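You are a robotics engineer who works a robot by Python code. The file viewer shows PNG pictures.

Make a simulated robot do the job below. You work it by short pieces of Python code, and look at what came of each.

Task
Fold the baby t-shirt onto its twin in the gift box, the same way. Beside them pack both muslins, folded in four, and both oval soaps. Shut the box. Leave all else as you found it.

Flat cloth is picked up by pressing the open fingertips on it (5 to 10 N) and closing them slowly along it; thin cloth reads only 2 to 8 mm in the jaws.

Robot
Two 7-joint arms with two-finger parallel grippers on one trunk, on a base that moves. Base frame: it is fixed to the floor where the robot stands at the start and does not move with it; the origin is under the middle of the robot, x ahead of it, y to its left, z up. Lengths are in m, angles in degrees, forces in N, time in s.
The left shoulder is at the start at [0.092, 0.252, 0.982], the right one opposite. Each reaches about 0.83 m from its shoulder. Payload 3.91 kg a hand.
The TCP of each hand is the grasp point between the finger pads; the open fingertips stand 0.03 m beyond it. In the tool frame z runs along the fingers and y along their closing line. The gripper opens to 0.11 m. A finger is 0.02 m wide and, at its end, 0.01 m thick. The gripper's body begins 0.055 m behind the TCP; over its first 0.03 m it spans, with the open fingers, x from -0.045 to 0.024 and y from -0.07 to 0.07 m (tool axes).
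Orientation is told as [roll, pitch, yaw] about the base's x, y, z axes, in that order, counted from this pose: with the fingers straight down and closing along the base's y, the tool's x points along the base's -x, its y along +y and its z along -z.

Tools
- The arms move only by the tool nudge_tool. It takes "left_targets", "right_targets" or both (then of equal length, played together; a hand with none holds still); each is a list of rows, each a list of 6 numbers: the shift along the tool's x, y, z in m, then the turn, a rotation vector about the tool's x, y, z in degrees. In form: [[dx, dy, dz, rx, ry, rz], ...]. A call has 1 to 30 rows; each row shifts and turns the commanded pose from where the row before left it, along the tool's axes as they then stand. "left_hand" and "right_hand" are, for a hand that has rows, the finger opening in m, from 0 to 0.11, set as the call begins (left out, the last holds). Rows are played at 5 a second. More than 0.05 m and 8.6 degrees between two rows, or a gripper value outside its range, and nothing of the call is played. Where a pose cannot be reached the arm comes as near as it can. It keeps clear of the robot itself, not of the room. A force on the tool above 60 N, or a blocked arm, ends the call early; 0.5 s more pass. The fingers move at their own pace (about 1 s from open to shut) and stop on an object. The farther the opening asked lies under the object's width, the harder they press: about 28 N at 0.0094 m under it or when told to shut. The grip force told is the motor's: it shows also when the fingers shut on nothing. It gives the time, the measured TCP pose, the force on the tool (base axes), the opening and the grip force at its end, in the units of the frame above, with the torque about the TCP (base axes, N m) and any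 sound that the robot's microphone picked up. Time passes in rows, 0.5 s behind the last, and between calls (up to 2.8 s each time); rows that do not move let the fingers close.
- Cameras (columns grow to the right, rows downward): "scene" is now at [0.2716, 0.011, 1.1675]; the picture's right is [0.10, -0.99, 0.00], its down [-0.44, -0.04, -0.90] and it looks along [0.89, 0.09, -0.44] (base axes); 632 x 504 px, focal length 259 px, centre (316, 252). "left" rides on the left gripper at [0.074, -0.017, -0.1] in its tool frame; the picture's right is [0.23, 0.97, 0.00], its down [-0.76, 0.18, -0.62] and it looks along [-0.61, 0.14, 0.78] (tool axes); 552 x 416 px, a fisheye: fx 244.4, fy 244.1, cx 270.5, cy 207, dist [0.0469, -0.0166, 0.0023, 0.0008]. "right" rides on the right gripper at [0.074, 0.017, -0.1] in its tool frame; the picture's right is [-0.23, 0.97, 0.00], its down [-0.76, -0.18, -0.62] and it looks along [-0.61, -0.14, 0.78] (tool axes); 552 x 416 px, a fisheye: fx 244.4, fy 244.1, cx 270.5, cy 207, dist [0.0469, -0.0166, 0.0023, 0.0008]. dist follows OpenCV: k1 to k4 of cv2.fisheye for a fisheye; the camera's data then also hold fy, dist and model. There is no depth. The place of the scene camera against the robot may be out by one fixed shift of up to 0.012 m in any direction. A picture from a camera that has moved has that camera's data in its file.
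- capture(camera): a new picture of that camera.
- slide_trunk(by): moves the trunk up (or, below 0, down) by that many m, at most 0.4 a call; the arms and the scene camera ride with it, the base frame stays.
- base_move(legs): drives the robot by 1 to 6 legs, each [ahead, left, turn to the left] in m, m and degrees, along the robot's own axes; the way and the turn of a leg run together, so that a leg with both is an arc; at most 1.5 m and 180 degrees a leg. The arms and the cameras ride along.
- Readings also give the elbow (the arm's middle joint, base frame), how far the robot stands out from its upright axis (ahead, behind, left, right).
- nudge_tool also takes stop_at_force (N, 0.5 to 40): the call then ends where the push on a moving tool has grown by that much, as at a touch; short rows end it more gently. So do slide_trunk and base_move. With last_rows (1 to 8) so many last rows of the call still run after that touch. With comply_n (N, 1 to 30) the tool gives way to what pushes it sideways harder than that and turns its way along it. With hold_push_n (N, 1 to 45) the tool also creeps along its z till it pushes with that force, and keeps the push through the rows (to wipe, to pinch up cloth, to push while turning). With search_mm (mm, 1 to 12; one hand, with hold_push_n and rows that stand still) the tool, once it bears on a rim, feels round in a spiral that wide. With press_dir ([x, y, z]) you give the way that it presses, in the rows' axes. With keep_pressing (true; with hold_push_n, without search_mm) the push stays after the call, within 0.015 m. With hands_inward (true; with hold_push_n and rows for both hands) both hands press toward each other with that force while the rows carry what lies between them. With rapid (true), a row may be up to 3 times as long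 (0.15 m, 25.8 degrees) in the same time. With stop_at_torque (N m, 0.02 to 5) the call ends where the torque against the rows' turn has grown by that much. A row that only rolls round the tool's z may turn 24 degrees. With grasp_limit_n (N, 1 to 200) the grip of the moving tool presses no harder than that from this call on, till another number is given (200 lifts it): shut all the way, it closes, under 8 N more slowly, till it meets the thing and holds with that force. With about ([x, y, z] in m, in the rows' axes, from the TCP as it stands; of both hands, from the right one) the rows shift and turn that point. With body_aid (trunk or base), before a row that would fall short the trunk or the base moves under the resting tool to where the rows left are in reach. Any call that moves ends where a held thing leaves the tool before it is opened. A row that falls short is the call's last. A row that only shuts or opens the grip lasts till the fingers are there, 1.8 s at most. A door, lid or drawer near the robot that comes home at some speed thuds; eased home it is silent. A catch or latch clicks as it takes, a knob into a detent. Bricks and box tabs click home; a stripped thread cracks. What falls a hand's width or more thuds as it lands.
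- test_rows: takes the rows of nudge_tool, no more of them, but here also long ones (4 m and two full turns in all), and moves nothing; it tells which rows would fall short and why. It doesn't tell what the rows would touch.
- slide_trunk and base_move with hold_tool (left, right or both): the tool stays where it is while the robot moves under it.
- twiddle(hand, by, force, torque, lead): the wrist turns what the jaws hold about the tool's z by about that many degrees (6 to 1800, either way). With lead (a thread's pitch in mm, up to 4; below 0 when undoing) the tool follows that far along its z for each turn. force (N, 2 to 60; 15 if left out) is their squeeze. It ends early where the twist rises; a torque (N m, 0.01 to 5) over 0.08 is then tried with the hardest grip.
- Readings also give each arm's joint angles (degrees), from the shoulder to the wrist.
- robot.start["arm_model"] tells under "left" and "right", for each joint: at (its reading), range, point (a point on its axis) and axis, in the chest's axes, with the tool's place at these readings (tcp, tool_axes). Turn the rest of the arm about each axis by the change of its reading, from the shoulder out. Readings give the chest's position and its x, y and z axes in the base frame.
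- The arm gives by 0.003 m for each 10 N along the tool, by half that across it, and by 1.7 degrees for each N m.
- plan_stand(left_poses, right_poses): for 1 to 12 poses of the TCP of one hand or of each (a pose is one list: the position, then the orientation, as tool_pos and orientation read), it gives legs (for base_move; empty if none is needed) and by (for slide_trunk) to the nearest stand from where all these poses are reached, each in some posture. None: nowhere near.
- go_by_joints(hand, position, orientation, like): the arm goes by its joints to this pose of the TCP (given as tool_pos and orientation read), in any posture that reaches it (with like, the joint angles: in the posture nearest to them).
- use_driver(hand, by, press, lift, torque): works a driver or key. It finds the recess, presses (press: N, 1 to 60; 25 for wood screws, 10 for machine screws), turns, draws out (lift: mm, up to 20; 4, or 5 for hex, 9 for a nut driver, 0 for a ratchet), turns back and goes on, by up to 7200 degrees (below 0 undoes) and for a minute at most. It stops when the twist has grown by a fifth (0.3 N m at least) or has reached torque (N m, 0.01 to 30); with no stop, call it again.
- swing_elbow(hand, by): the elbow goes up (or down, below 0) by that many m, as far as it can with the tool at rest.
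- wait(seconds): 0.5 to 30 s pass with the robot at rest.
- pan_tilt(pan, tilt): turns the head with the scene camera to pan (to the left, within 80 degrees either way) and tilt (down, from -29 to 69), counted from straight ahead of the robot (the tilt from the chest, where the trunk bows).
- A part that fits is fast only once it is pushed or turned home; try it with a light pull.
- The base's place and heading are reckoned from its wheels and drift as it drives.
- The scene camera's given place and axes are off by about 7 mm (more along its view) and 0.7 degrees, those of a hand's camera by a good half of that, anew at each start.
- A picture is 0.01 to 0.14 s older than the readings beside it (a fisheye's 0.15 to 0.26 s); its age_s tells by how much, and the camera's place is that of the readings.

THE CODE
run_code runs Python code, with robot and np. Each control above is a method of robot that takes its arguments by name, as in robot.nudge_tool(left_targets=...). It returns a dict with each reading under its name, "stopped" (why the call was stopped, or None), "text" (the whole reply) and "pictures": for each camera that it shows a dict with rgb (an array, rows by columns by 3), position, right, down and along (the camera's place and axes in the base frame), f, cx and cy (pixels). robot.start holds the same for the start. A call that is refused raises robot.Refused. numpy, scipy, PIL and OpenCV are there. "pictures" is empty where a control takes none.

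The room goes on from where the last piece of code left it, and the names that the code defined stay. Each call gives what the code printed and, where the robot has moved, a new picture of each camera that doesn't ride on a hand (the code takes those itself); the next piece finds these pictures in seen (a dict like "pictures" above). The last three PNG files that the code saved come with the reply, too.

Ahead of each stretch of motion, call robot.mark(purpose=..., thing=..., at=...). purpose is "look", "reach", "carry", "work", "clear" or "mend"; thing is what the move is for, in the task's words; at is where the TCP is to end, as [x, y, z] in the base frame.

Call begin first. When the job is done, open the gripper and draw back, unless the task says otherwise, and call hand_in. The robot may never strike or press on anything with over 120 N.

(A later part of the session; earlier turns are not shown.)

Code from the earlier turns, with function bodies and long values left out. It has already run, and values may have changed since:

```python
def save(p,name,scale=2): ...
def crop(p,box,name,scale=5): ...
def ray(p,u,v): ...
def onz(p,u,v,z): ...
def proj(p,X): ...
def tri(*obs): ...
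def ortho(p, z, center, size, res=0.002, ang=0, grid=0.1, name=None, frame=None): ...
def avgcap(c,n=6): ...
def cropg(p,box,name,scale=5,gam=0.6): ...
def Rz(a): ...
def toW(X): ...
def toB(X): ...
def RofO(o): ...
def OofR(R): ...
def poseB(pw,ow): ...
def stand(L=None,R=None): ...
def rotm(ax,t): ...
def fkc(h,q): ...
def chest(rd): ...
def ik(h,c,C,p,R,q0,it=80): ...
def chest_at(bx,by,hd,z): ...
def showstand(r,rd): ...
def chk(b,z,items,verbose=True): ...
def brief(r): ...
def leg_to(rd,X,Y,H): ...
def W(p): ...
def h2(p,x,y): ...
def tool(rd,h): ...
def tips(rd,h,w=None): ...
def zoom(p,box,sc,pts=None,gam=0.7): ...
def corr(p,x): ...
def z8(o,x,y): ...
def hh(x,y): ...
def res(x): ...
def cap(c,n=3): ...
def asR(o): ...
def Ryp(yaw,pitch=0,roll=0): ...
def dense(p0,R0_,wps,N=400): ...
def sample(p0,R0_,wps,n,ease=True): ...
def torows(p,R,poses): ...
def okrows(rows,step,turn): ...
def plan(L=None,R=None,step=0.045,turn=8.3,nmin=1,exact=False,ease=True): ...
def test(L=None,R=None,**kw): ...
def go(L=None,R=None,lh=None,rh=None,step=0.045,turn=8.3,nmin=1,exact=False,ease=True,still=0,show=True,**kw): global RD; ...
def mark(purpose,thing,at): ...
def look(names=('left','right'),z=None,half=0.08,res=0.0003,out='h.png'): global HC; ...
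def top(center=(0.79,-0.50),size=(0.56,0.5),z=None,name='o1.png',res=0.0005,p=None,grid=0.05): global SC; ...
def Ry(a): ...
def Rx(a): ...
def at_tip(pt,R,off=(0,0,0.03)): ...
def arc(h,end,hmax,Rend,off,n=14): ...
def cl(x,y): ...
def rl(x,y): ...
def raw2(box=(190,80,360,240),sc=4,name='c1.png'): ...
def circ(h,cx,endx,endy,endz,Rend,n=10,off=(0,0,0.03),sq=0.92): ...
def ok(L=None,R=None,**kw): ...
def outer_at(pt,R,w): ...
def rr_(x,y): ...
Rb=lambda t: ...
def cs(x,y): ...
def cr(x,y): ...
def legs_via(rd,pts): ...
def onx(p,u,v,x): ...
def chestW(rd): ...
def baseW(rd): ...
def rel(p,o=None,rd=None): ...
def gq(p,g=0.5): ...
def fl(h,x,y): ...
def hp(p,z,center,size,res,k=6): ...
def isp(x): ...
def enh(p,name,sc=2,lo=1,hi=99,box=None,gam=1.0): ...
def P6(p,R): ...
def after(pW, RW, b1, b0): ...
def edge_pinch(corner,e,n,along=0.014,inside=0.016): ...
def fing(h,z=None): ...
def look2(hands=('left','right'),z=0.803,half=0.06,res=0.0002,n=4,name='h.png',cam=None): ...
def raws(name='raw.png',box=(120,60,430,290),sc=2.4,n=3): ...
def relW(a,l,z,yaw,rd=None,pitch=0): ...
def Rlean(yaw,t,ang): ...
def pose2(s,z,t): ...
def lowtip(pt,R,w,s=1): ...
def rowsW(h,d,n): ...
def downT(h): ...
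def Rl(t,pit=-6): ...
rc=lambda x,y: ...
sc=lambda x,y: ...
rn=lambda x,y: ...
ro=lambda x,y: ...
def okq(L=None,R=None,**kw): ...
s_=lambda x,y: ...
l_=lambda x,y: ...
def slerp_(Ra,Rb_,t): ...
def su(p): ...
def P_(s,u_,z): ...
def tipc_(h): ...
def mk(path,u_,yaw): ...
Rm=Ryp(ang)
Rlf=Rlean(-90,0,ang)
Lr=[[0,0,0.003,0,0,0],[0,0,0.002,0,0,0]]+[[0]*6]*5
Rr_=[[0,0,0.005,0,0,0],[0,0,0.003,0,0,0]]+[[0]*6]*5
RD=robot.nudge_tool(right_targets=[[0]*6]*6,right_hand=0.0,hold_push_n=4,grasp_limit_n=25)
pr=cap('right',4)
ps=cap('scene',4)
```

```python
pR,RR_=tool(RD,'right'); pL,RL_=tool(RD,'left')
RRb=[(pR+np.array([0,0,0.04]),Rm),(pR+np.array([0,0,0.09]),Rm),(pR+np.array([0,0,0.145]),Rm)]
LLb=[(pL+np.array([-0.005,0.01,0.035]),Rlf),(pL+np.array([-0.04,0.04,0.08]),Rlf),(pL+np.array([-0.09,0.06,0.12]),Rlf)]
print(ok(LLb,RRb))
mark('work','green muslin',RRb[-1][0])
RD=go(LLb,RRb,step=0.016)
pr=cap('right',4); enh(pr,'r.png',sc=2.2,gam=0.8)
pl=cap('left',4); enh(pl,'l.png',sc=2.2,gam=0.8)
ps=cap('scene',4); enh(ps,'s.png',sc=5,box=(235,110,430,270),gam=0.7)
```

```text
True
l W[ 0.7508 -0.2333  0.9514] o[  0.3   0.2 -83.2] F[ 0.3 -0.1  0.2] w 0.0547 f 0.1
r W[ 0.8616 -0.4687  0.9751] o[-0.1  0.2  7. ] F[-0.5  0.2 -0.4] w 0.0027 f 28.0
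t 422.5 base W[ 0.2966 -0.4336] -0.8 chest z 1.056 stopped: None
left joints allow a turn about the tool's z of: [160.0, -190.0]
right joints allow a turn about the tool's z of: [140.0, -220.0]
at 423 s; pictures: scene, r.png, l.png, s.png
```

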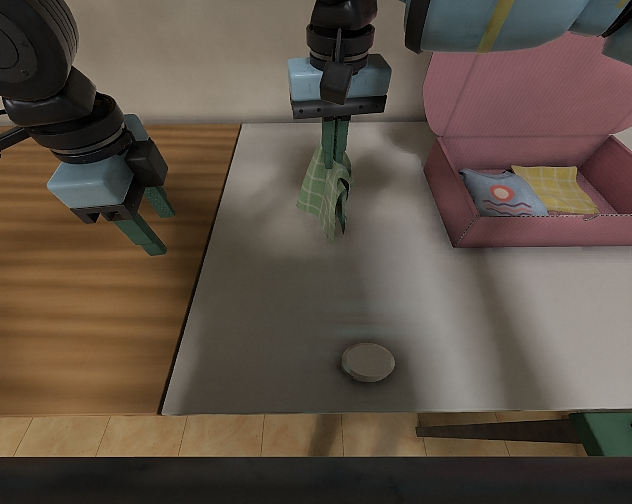

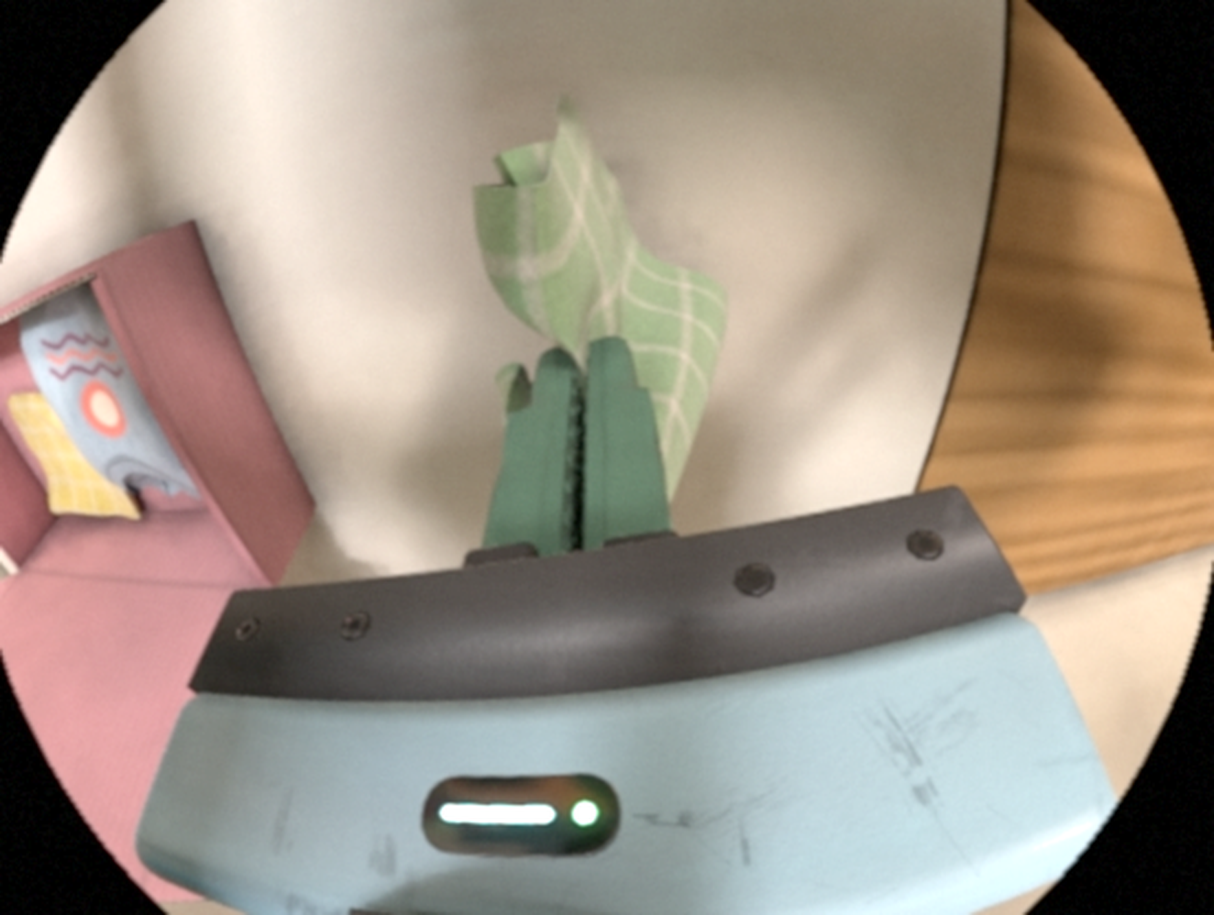

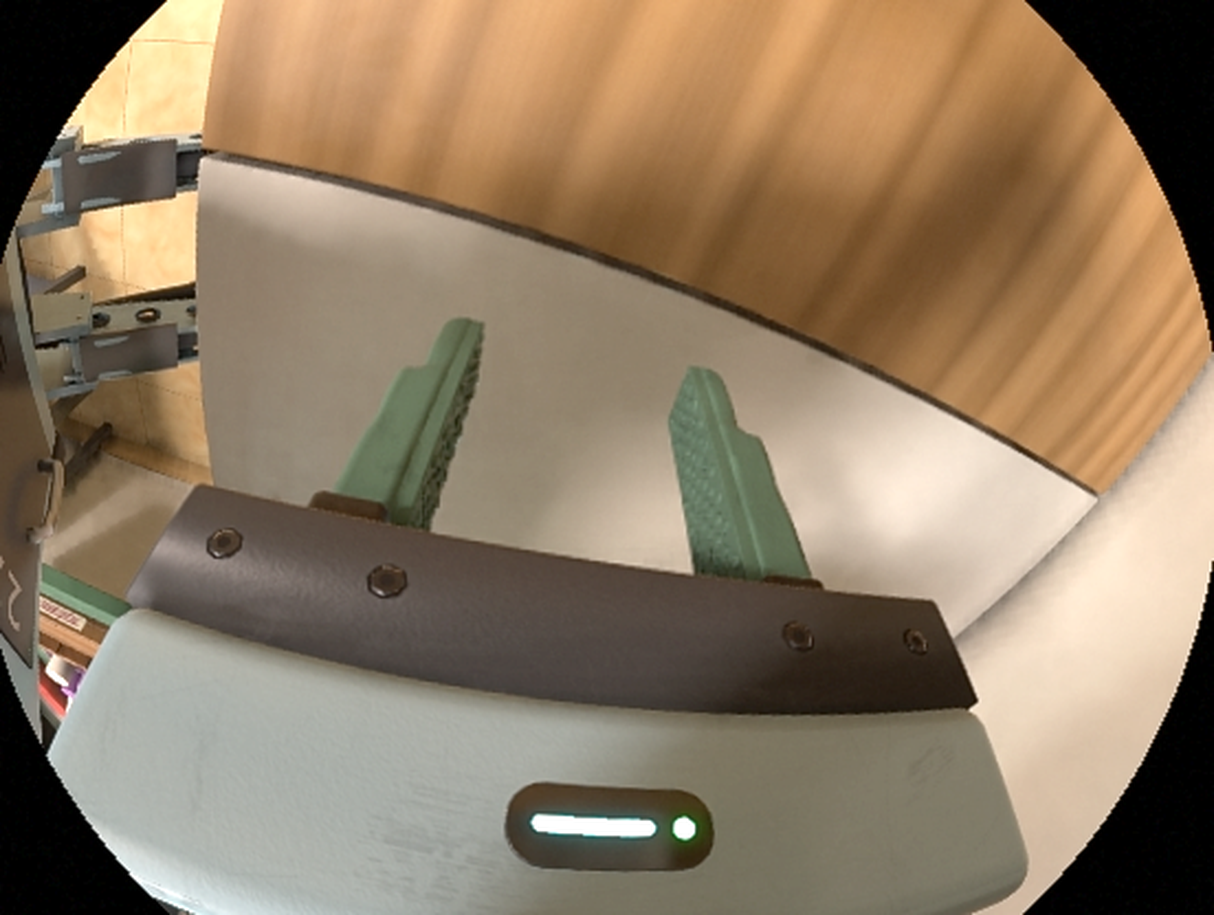

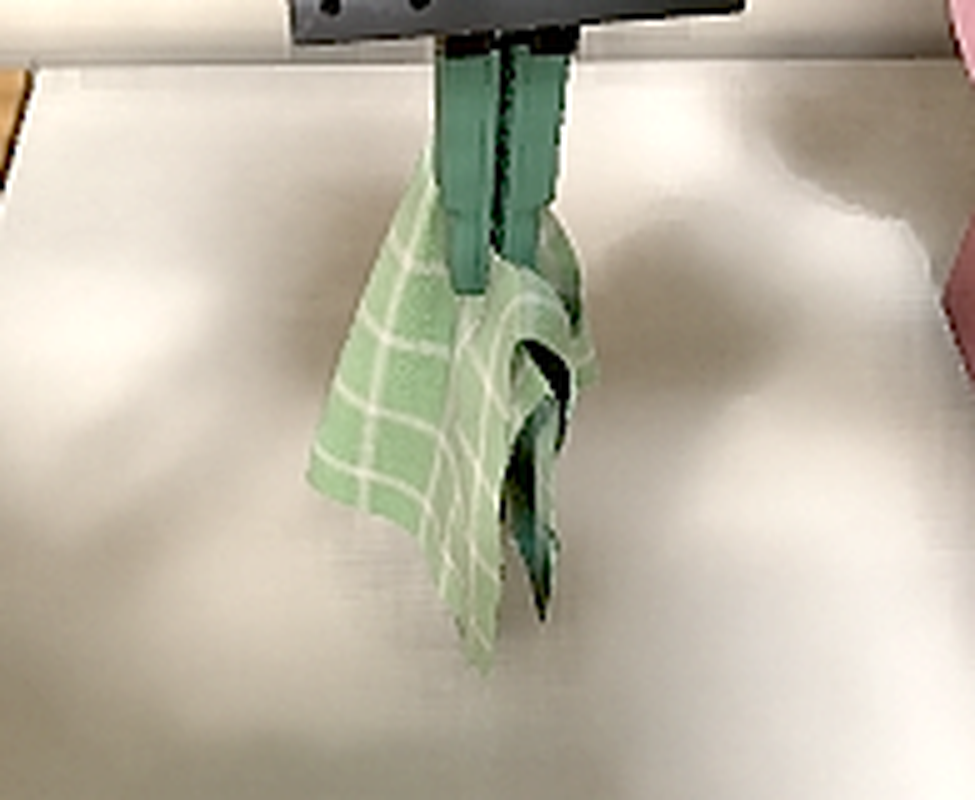

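```python
tp=tipc_('right'); print('tip',tp)
def S5(x,y): return (235+x/5,110+y/5)
def R2(x,y): return (x/2.2,y/2.2)
for k,(a,b) in {'low near L':(S5(485,675),R2(565,98)),'far L':(S5(308,480),R2(728,292)),'crest near':(S5(540,342),R2(515,185)),'R far':(S5(595,385),R2(503,368))}.items():
    X,e=tri((ps,*a),(pr,*b)); print(k,X,X-tp,e)
```

```text
tip [ 0.8615 -0.4687  0.9451]
low near L [ 0.7908 -0.4714  0.8308] [-0.0707 -0.0027 -0.1143] [0.0019, 0.0019]
far L [ 0.8862 -0.4057  0.8312] [ 0.0248  0.063  -0.1139] [0.0001, 0.0001]
crest near [ 0.8059 -0.4788  0.9619] [-0.0556 -0.0101  0.0168] [0.0005, 0.0005]
R far [ 0.9016 -0.5146  0.8626] [ 0.0401 -0.0458 -0.0825] [0.001, 0.001]
at 423 s; pictures: none, as the robot has not moved
```

```python
legs=legs_via(RD,[(0.31,-0.514,0)]); print(legs)
mark('carry','green muslin',np.array([0.875,-0.541,0.975]))
RD=robot.base_move(legs=legs); brief(RD)
def tp_(x,y,z,t,pit):
    return at_tip(np.array([x,y,z]),Rl(t,pit))
path=[tp_(0.85,-0.62,1.02,3,0),tp_(0.82,-0.78,1.03,8,0),tp_(0.82,-1.02,1.028,16,-2),tp_(0.86,-1.125,1.0,22,-6),tp_(0.92,-1.135,0.965,22,-8)]
print(ok(None,path))
path2=[tp_(0.947,-1.085,0.958,20,-8),tp_(0.95,-1.03,0.935,18,-7),tp_(0.95,-0.98,0.885,16,-6),tp_(0.95,-0.945,0.86,16,-6),tp_(0.95,-0.915,0.84,18,-6)]
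print(ok(None,path+path2))
```

```text
[[0.013940015338404482, -0.08030242494210593, 0.8000000000000114]]
l W[ 0.7617 -0.3077  0.9514] o[  0.2   0.1 -82.5] F[-0.   0.1 -0.2] w 0.0547 f 0.1
r W[ 0.8751 -0.542   0.975 ] o[-0.1  0.2  7.7] F[-0.7  0.2 -0.1] w 0.0027 f 28.0
t 424.6 base W[ 0.3121 -0.5162] -0.4 chest z 1.056 stopped: None
True
True
at 425 s; pictures: scene
```

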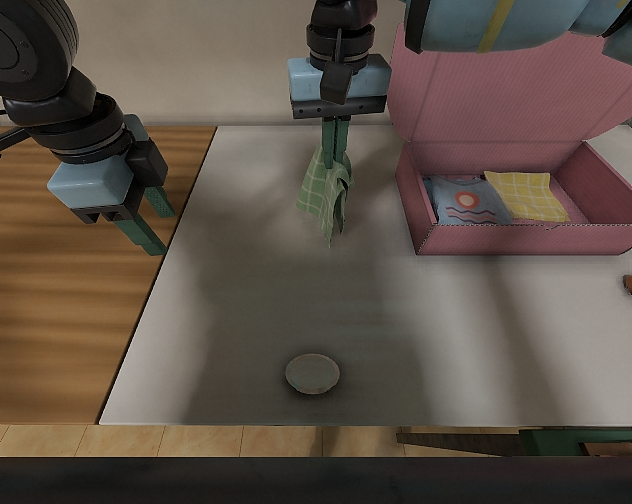

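```python
mark('look','gift box',tool(RD,'right')[0])
RD=robot.pan_tilt(pan=-32,tilt=48); brief(RD)
ps=cap('scene',4); enh(ps,'s.png',sc=2,gam=0.9)
o=ortho(ps,0.886,(0.92,-0.9),(0.6,0.4),res=0.0005,grid=0.02,name='o.png')
o=ortho(ps,0.81,(0.85,-0.95),(0.7,0.5),res=0.0006,grid=0.05,name='o2.png')
```

```text
l W[ 0.7617 -0.3087  0.9513] o[  0.2   0.2 -82.5] F[-0.1  0.1  0. ] w 0.0547 f 0.0
r W[ 0.8754 -0.5428  0.9749] o[-0.1  0.2  7.7] F[-0.8  0.2  0. ] w 0.0027 f 27.9
t 426.7 base W[ 0.3123 -0.5166] -0.4 chest z 1.056 stopped: None
at 427 s; pictures: scene, s.png, o.png, o2.png
```

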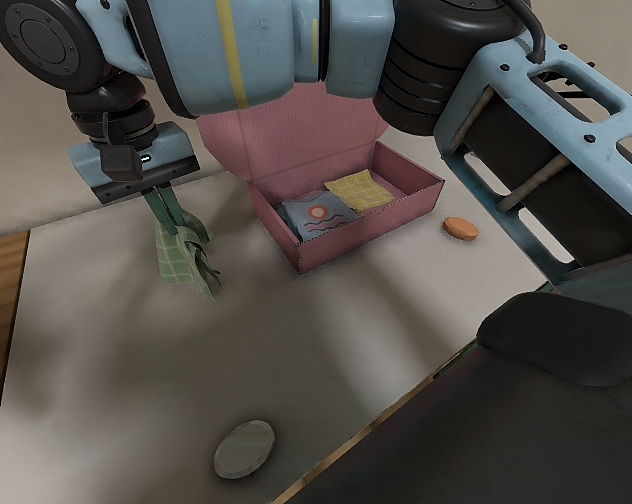

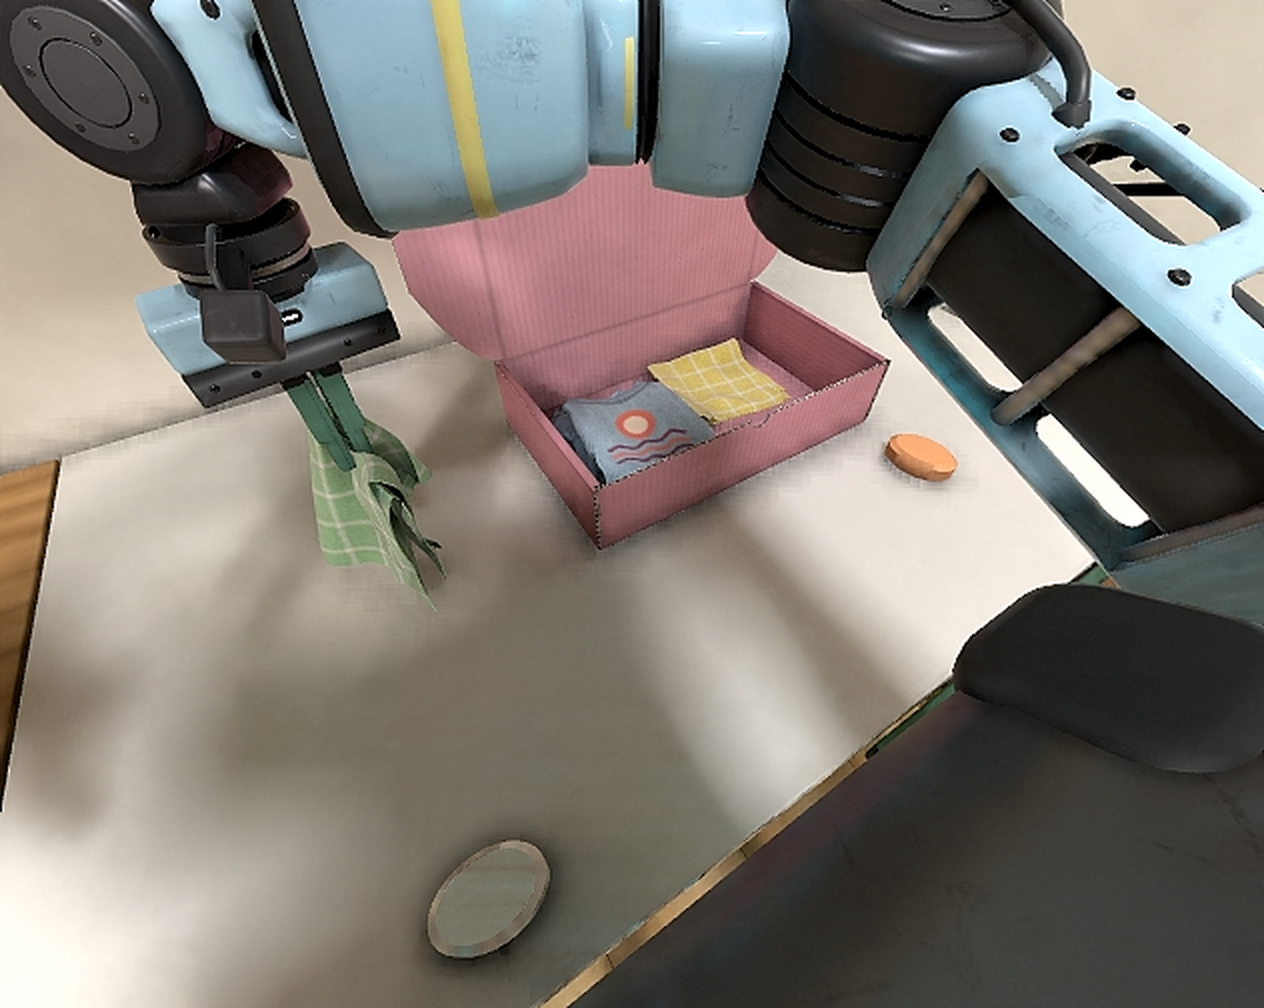

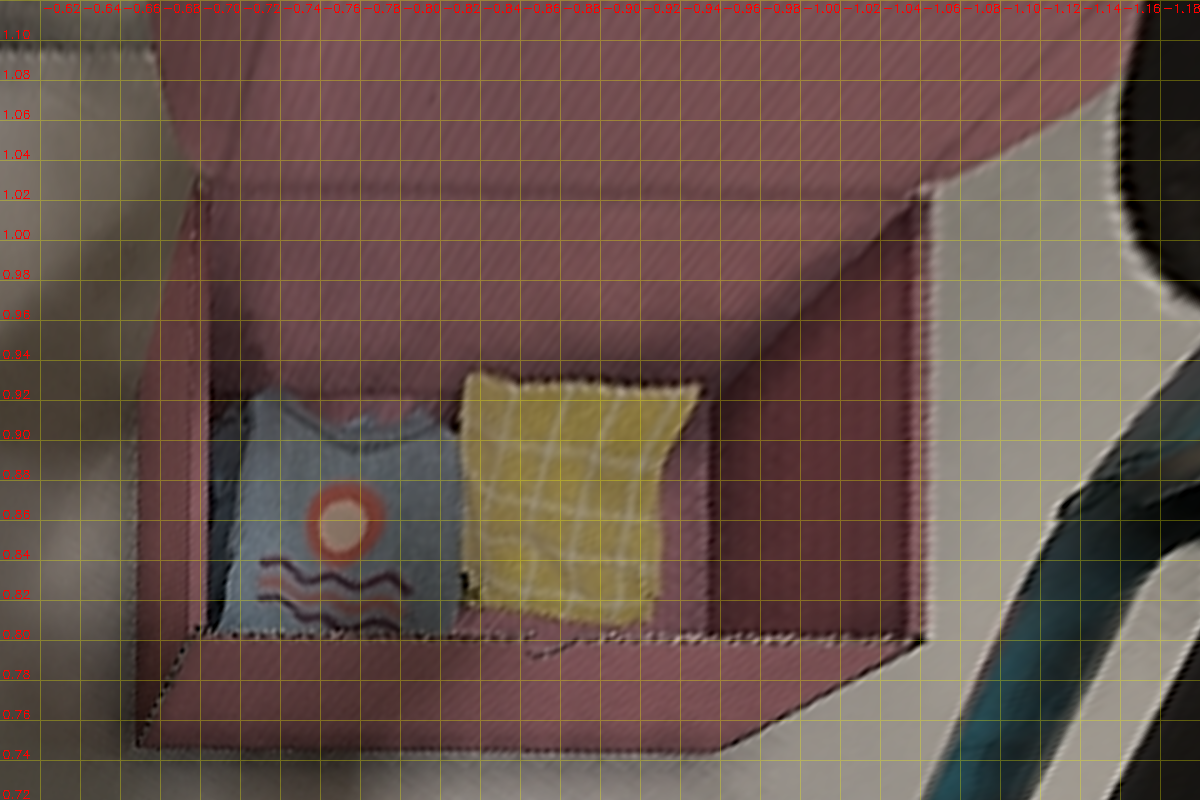

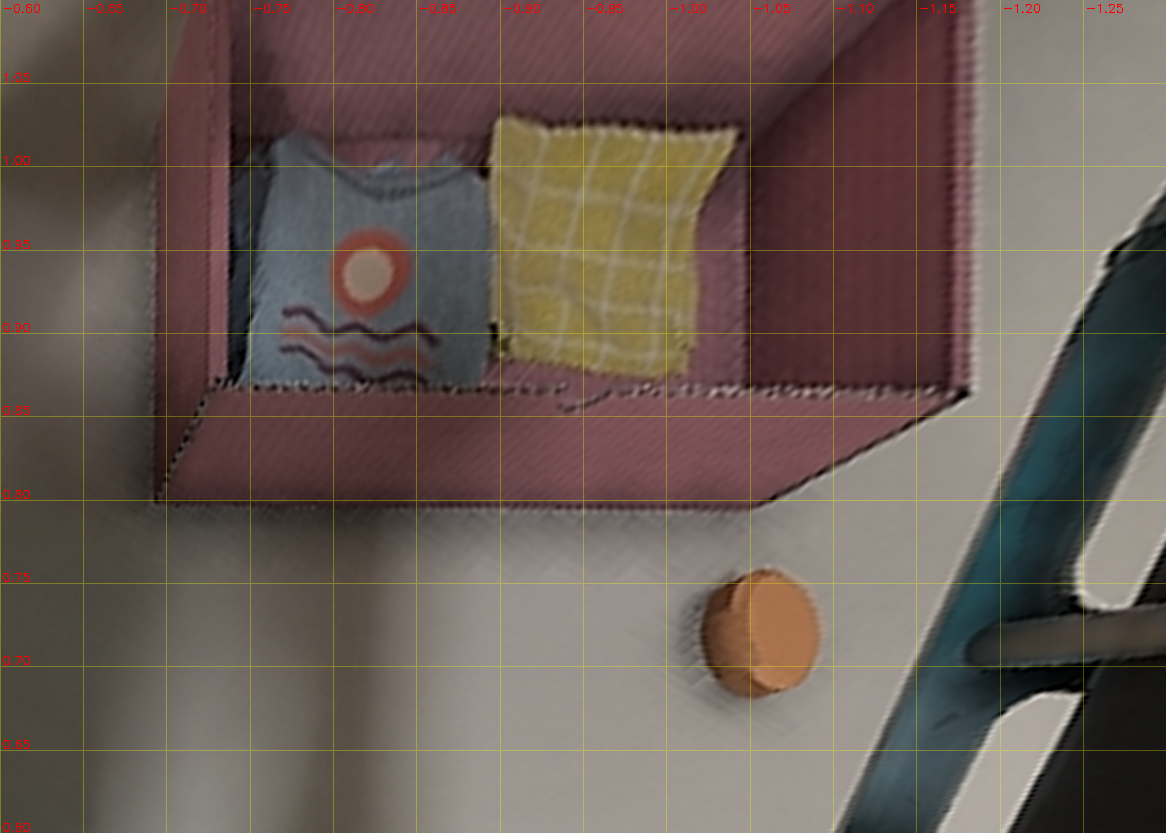

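```python
mark('carry','green muslin',path[-1][0])
RD=go(None,path,step=0.04)
pr=cap('right',4); enh(pr,'r.png',sc=2.2,gam=0.8)
ps=cap('scene',4); enh(ps,'s.png',sc=5,box=(290,90,500,260),gam=0.8)
```

```text
l W[ 0.7618 -0.3088  0.9514] o[  0.2   0.2 -82.5] F[-0.1 -0.1 -0.1] w 0.0547 f 0.1
r W[ 0.9159 -1.1246  0.9922] o[-22.3  -7.3   3.1] F[-0.5  1.  -0.3] w 0.0027 f 28.0
t 431.7 base W[ 0.3123 -0.5166] -0.4 chest z 1.056 stopped: None
right joints allow a turn about the tool's z of: [170.0, -170.0]
at 432 s; pictures: scene, r.png, s.png
```

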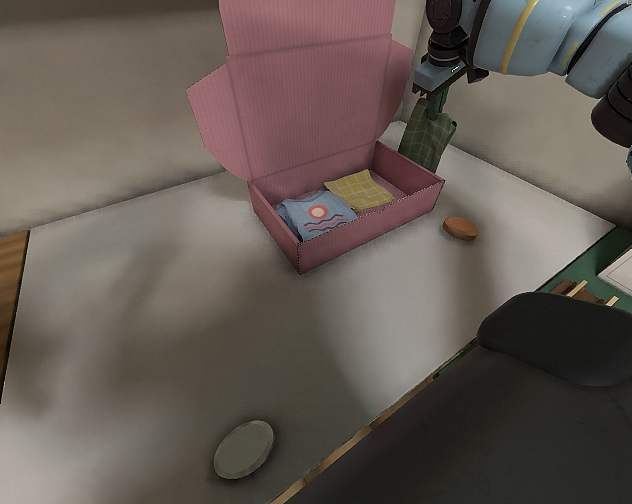

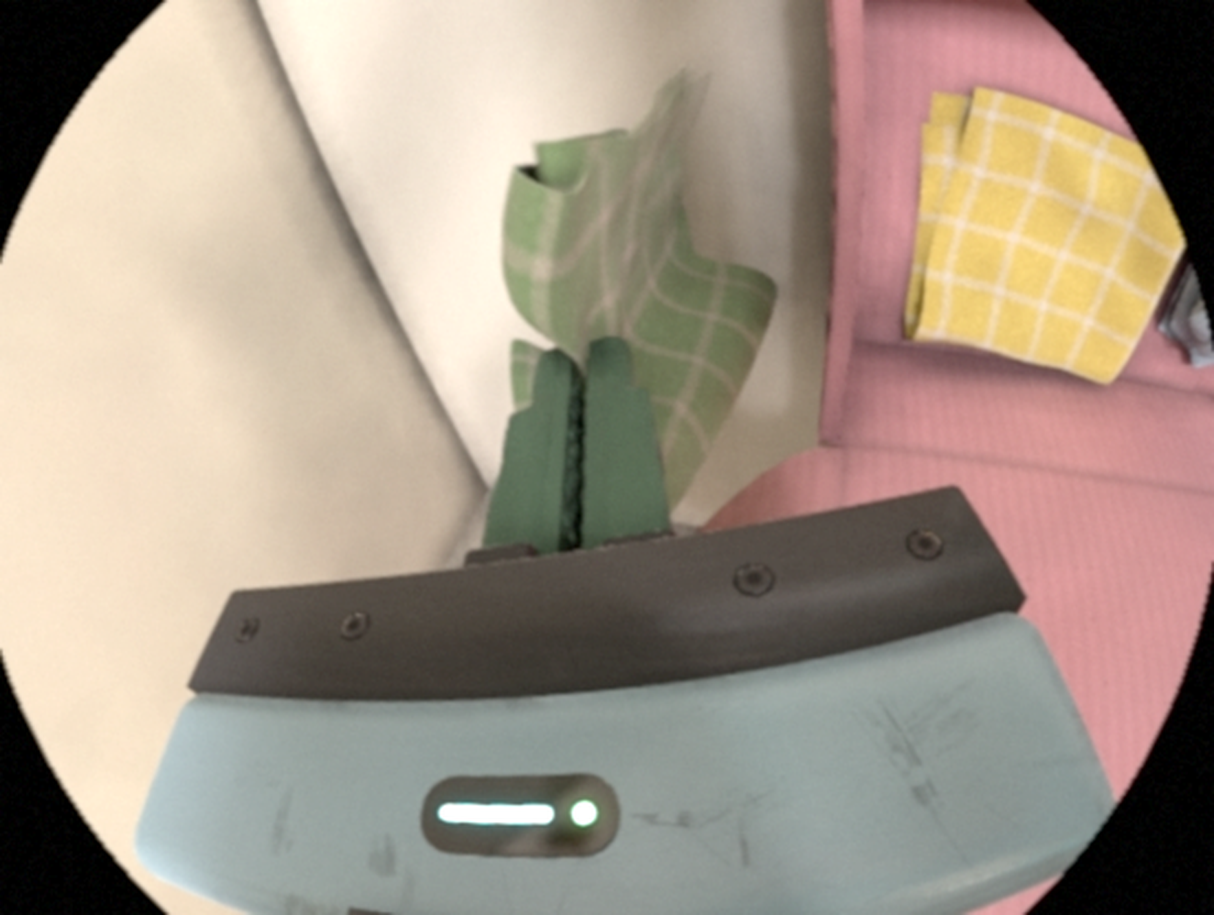

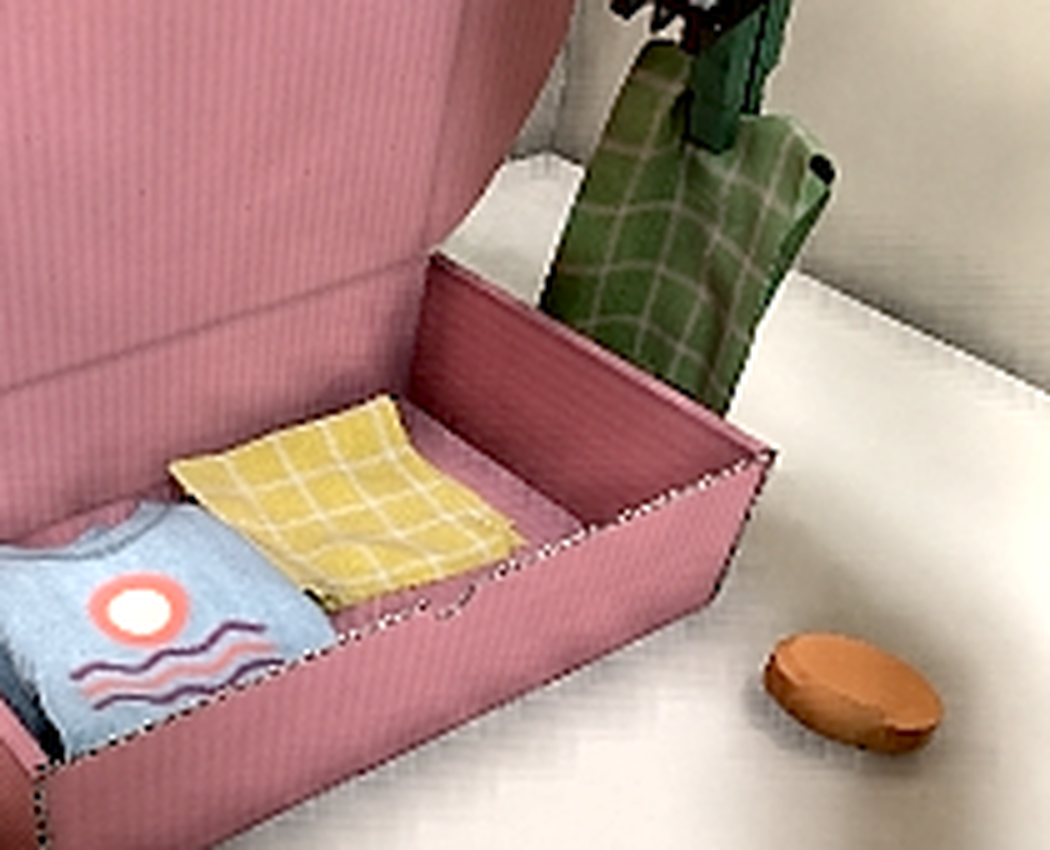

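```python
path2=[tp_(0.945,-1.085,0.957,21,-8),tp_(0.948,-1.03,0.932,20,-7),tp_(0.948,-0.98,0.888,19,-6),tp_(0.948,-0.945,0.865,19,-6),tp_(0.948,-0.92,0.848,20,-6)]
print(ok(None,path2))
mark('carry','green muslin',path2[-1][0])
RD=go(None,path2,step=0.018)
pr=cap('right',4); enh(pr,'r.png',sc=2.2,gam=0.8)
ps=cap('scene',4); enh(ps,'s.png',sc=5,box=(270,100,480,260),gam=0.8)
```

```text
True
l W[ 0.7618 -0.3086  0.9514] o[  0.2   0.2 -82.5] F[0.  0.  0.2] w 0.0547 f 0.1
r W[ 0.9454 -0.9094  0.8763] o[-20.1  -5.9   2.1] F[-0.6  0.2 -0.1] w 0.0027 f 27.6
t 436.5 base W[ 0.3123 -0.5166] -0.4 chest z 1.057 stopped: None
right joints allow a turn about the tool's z of: [140.0, -200.0]
at 437 s; pictures: scene, r.png, s.png
```

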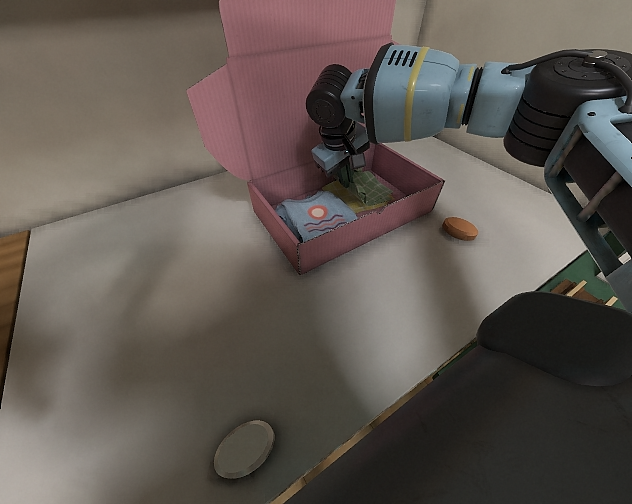

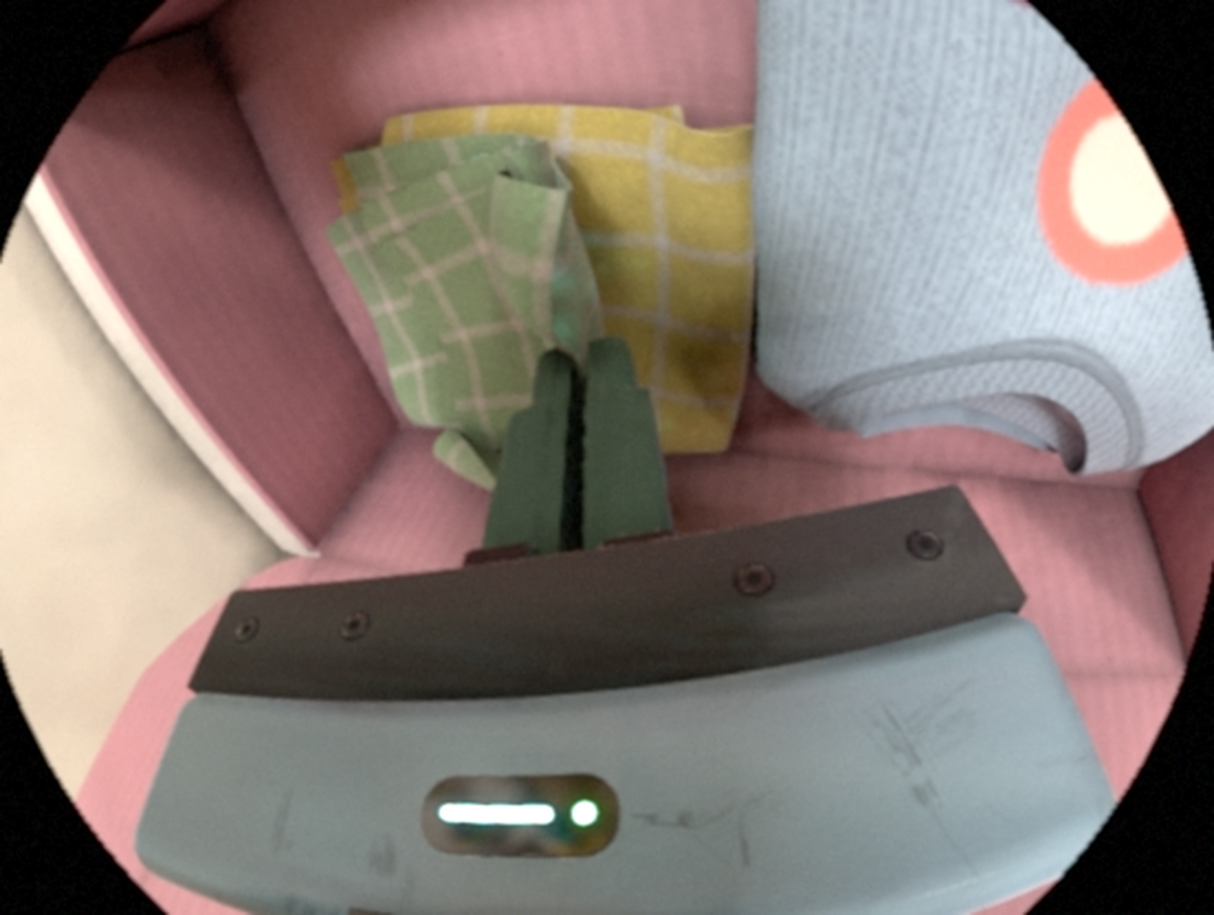

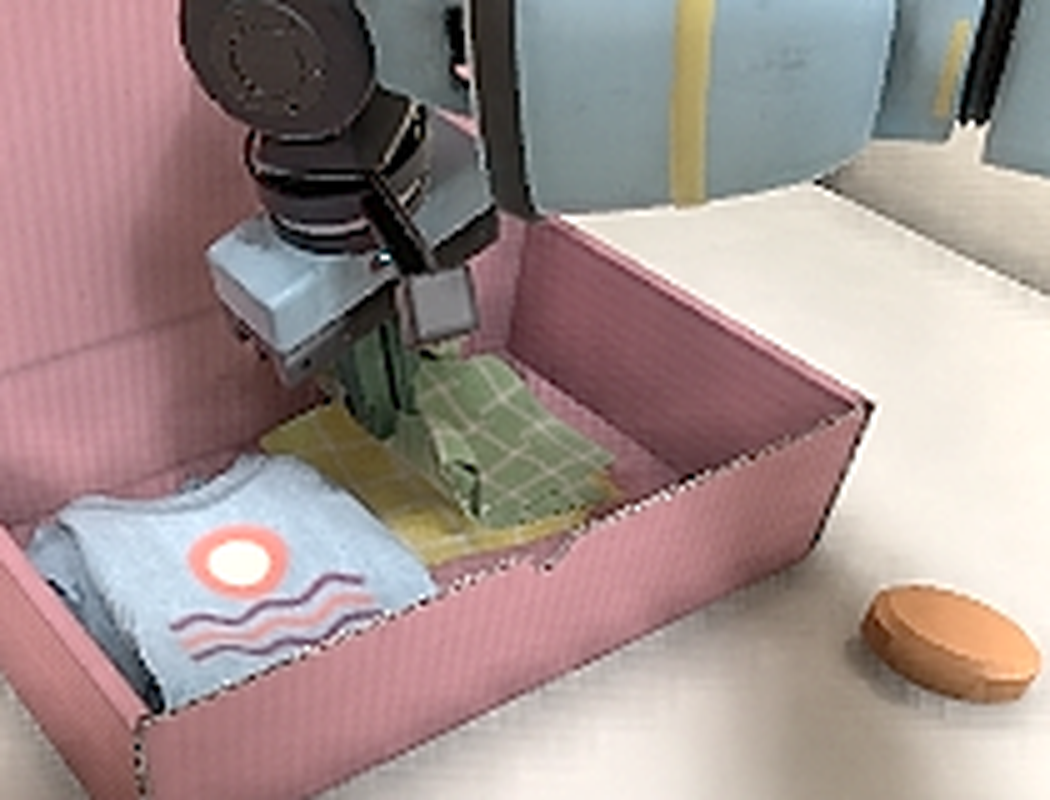

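```python
pr=cap('right',8); enh(pr,'r.png',sc=7,box=(135,45,300,240),gam=0.9)
ps=cap('scene',8); enh(ps,'s.png',sc=14,box=(320,150,405,215),gam=0.7)
o=ortho(pr,0.818,(0.94,-0.95),(0.26,0.22),res=0.00025,grid=0.02,name='o.png')
```

```text
at 437 s; pictures: r.png, s.png, o.png
```

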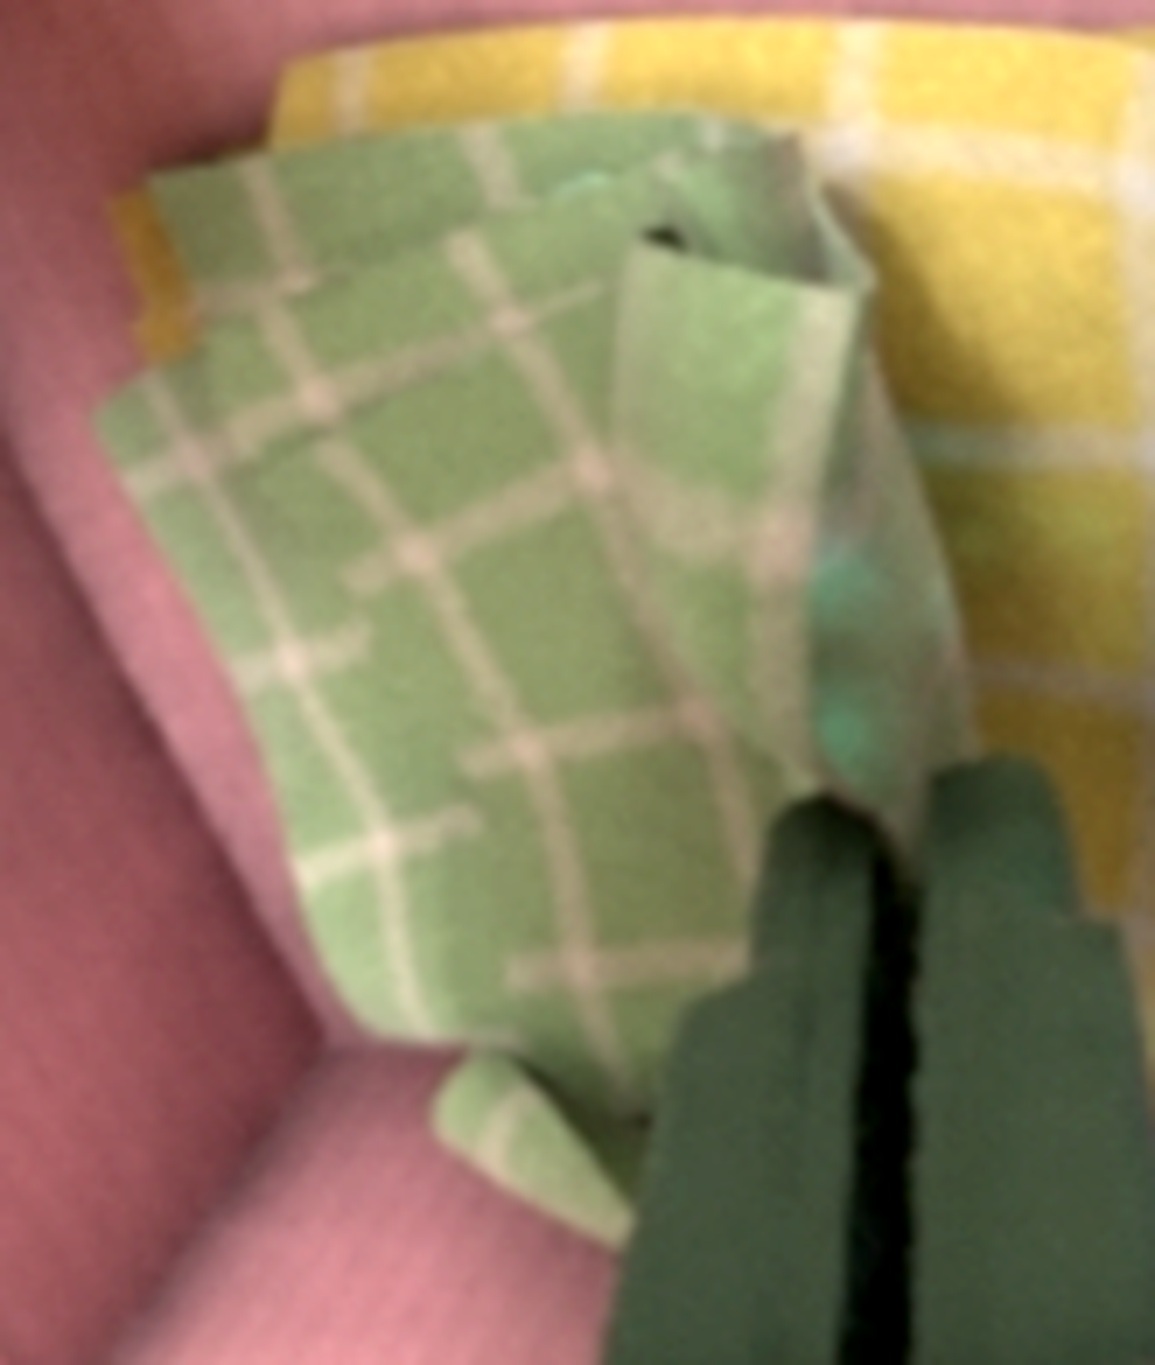

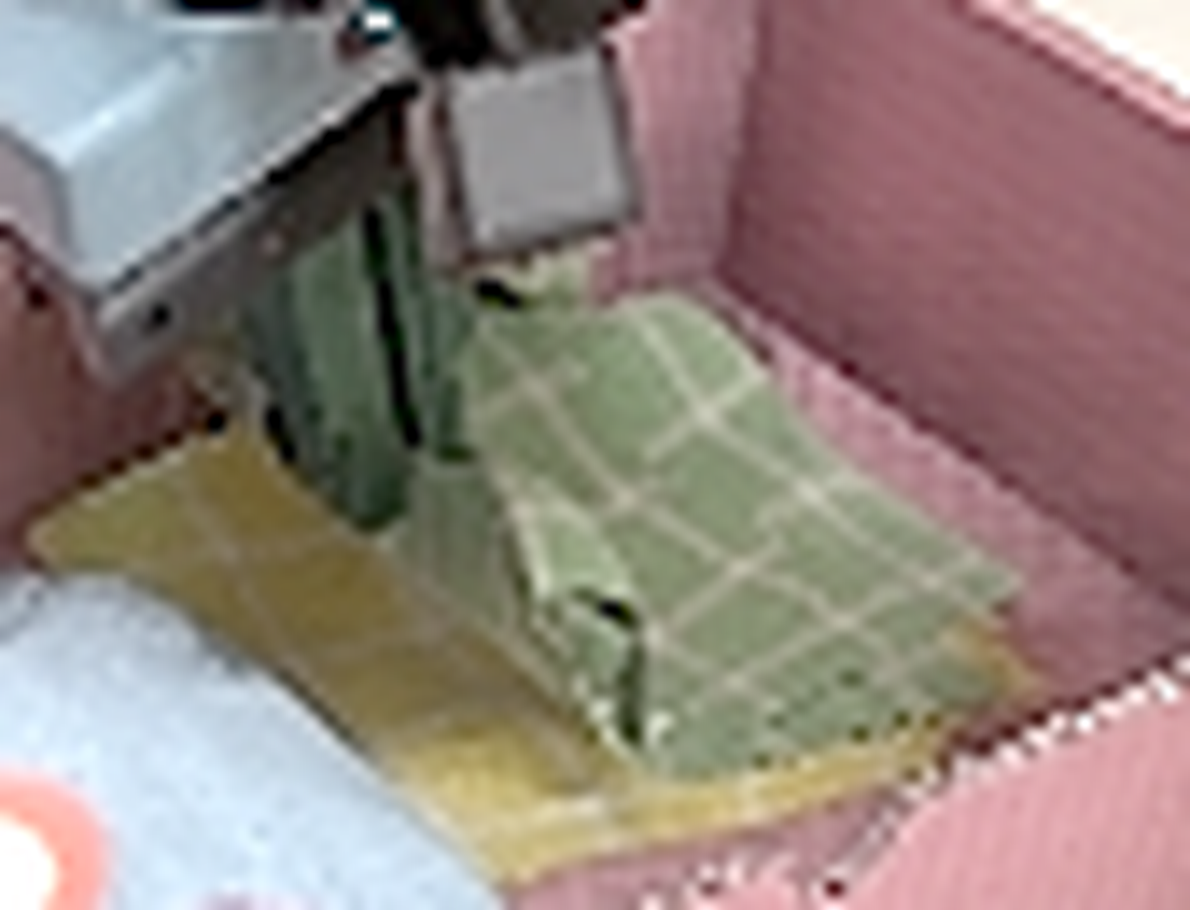

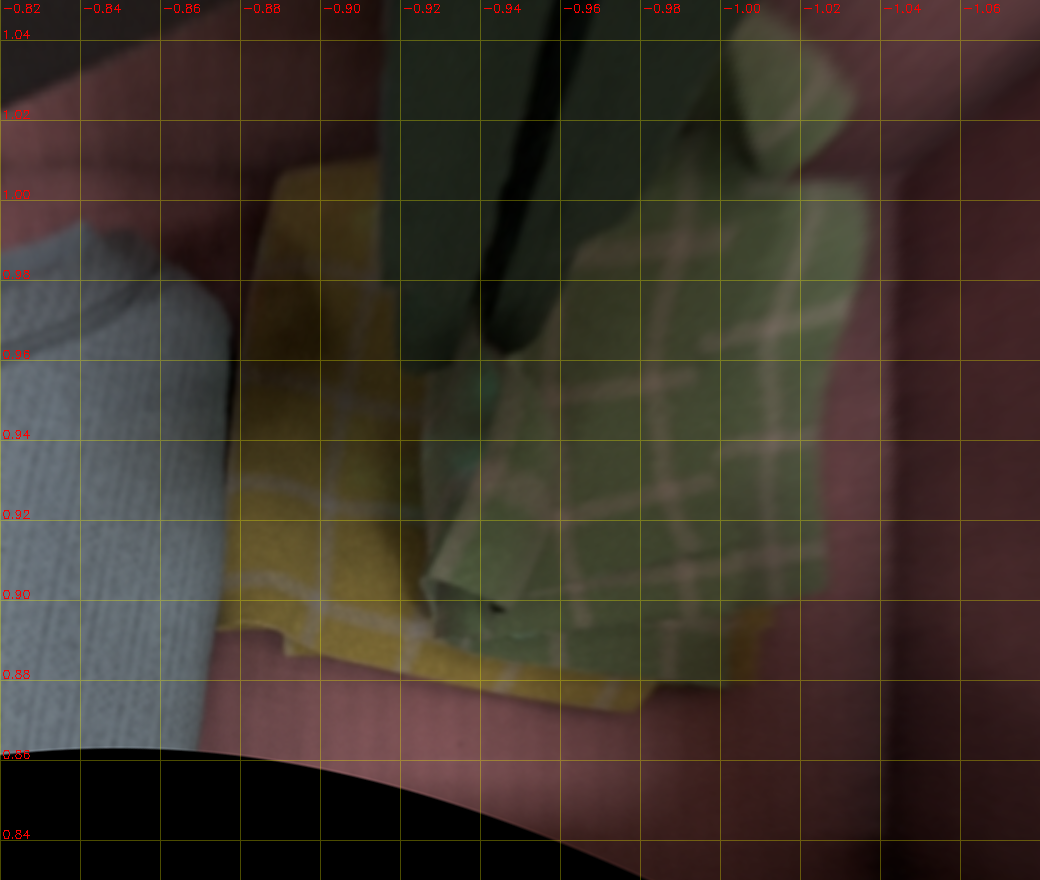

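```python
pA=[tp_(0.943,-0.945,0.866,22,-6),tp_(0.938,-0.972,0.876,25,-6),tp_(0.936,-0.992,0.876,27,-6)]
print(ok(None,pA))
mark('mend','green muslin',pA[-1][0])
RD=go(None,pA,step=0.012)
def lookbox(z=0.818,rb=(120,30,380,250),sb=(320,135,425,215)):
    global pr,ps
    pr=cap('right',6); enh(pr,'r.png',sc=4.5,box=rb,gam=0.9)
    ps=cap('scene',6); enh(ps,'s.png',sc=11,box=sb,gam=0.7)
    ortho(pr,z,(0.93,-0.95),(0.26,0.24),res=0.00027,grid=0.02,name='o.png')
lookbox()
```

```text
True
l W[ 0.7617 -0.3087  0.9514] o[  0.2   0.2 -82.5] F[-0.2  0.   0.1] w 0.0547 f 0.1
r W[ 0.9331 -0.9789  0.903 ] o[-27.   -5.4   2.7] F[-0.6  0.9 -0.9] w 0.0027 f 28.2
t 438.9 base W[ 0.3122 -0.5166] -0.4 chest z 1.057 stopped: None
right joints allow a turn about the tool's z of: [150.0, -200.0]
at 439 s; pictures: scene, r.png, s.png, o.png
```

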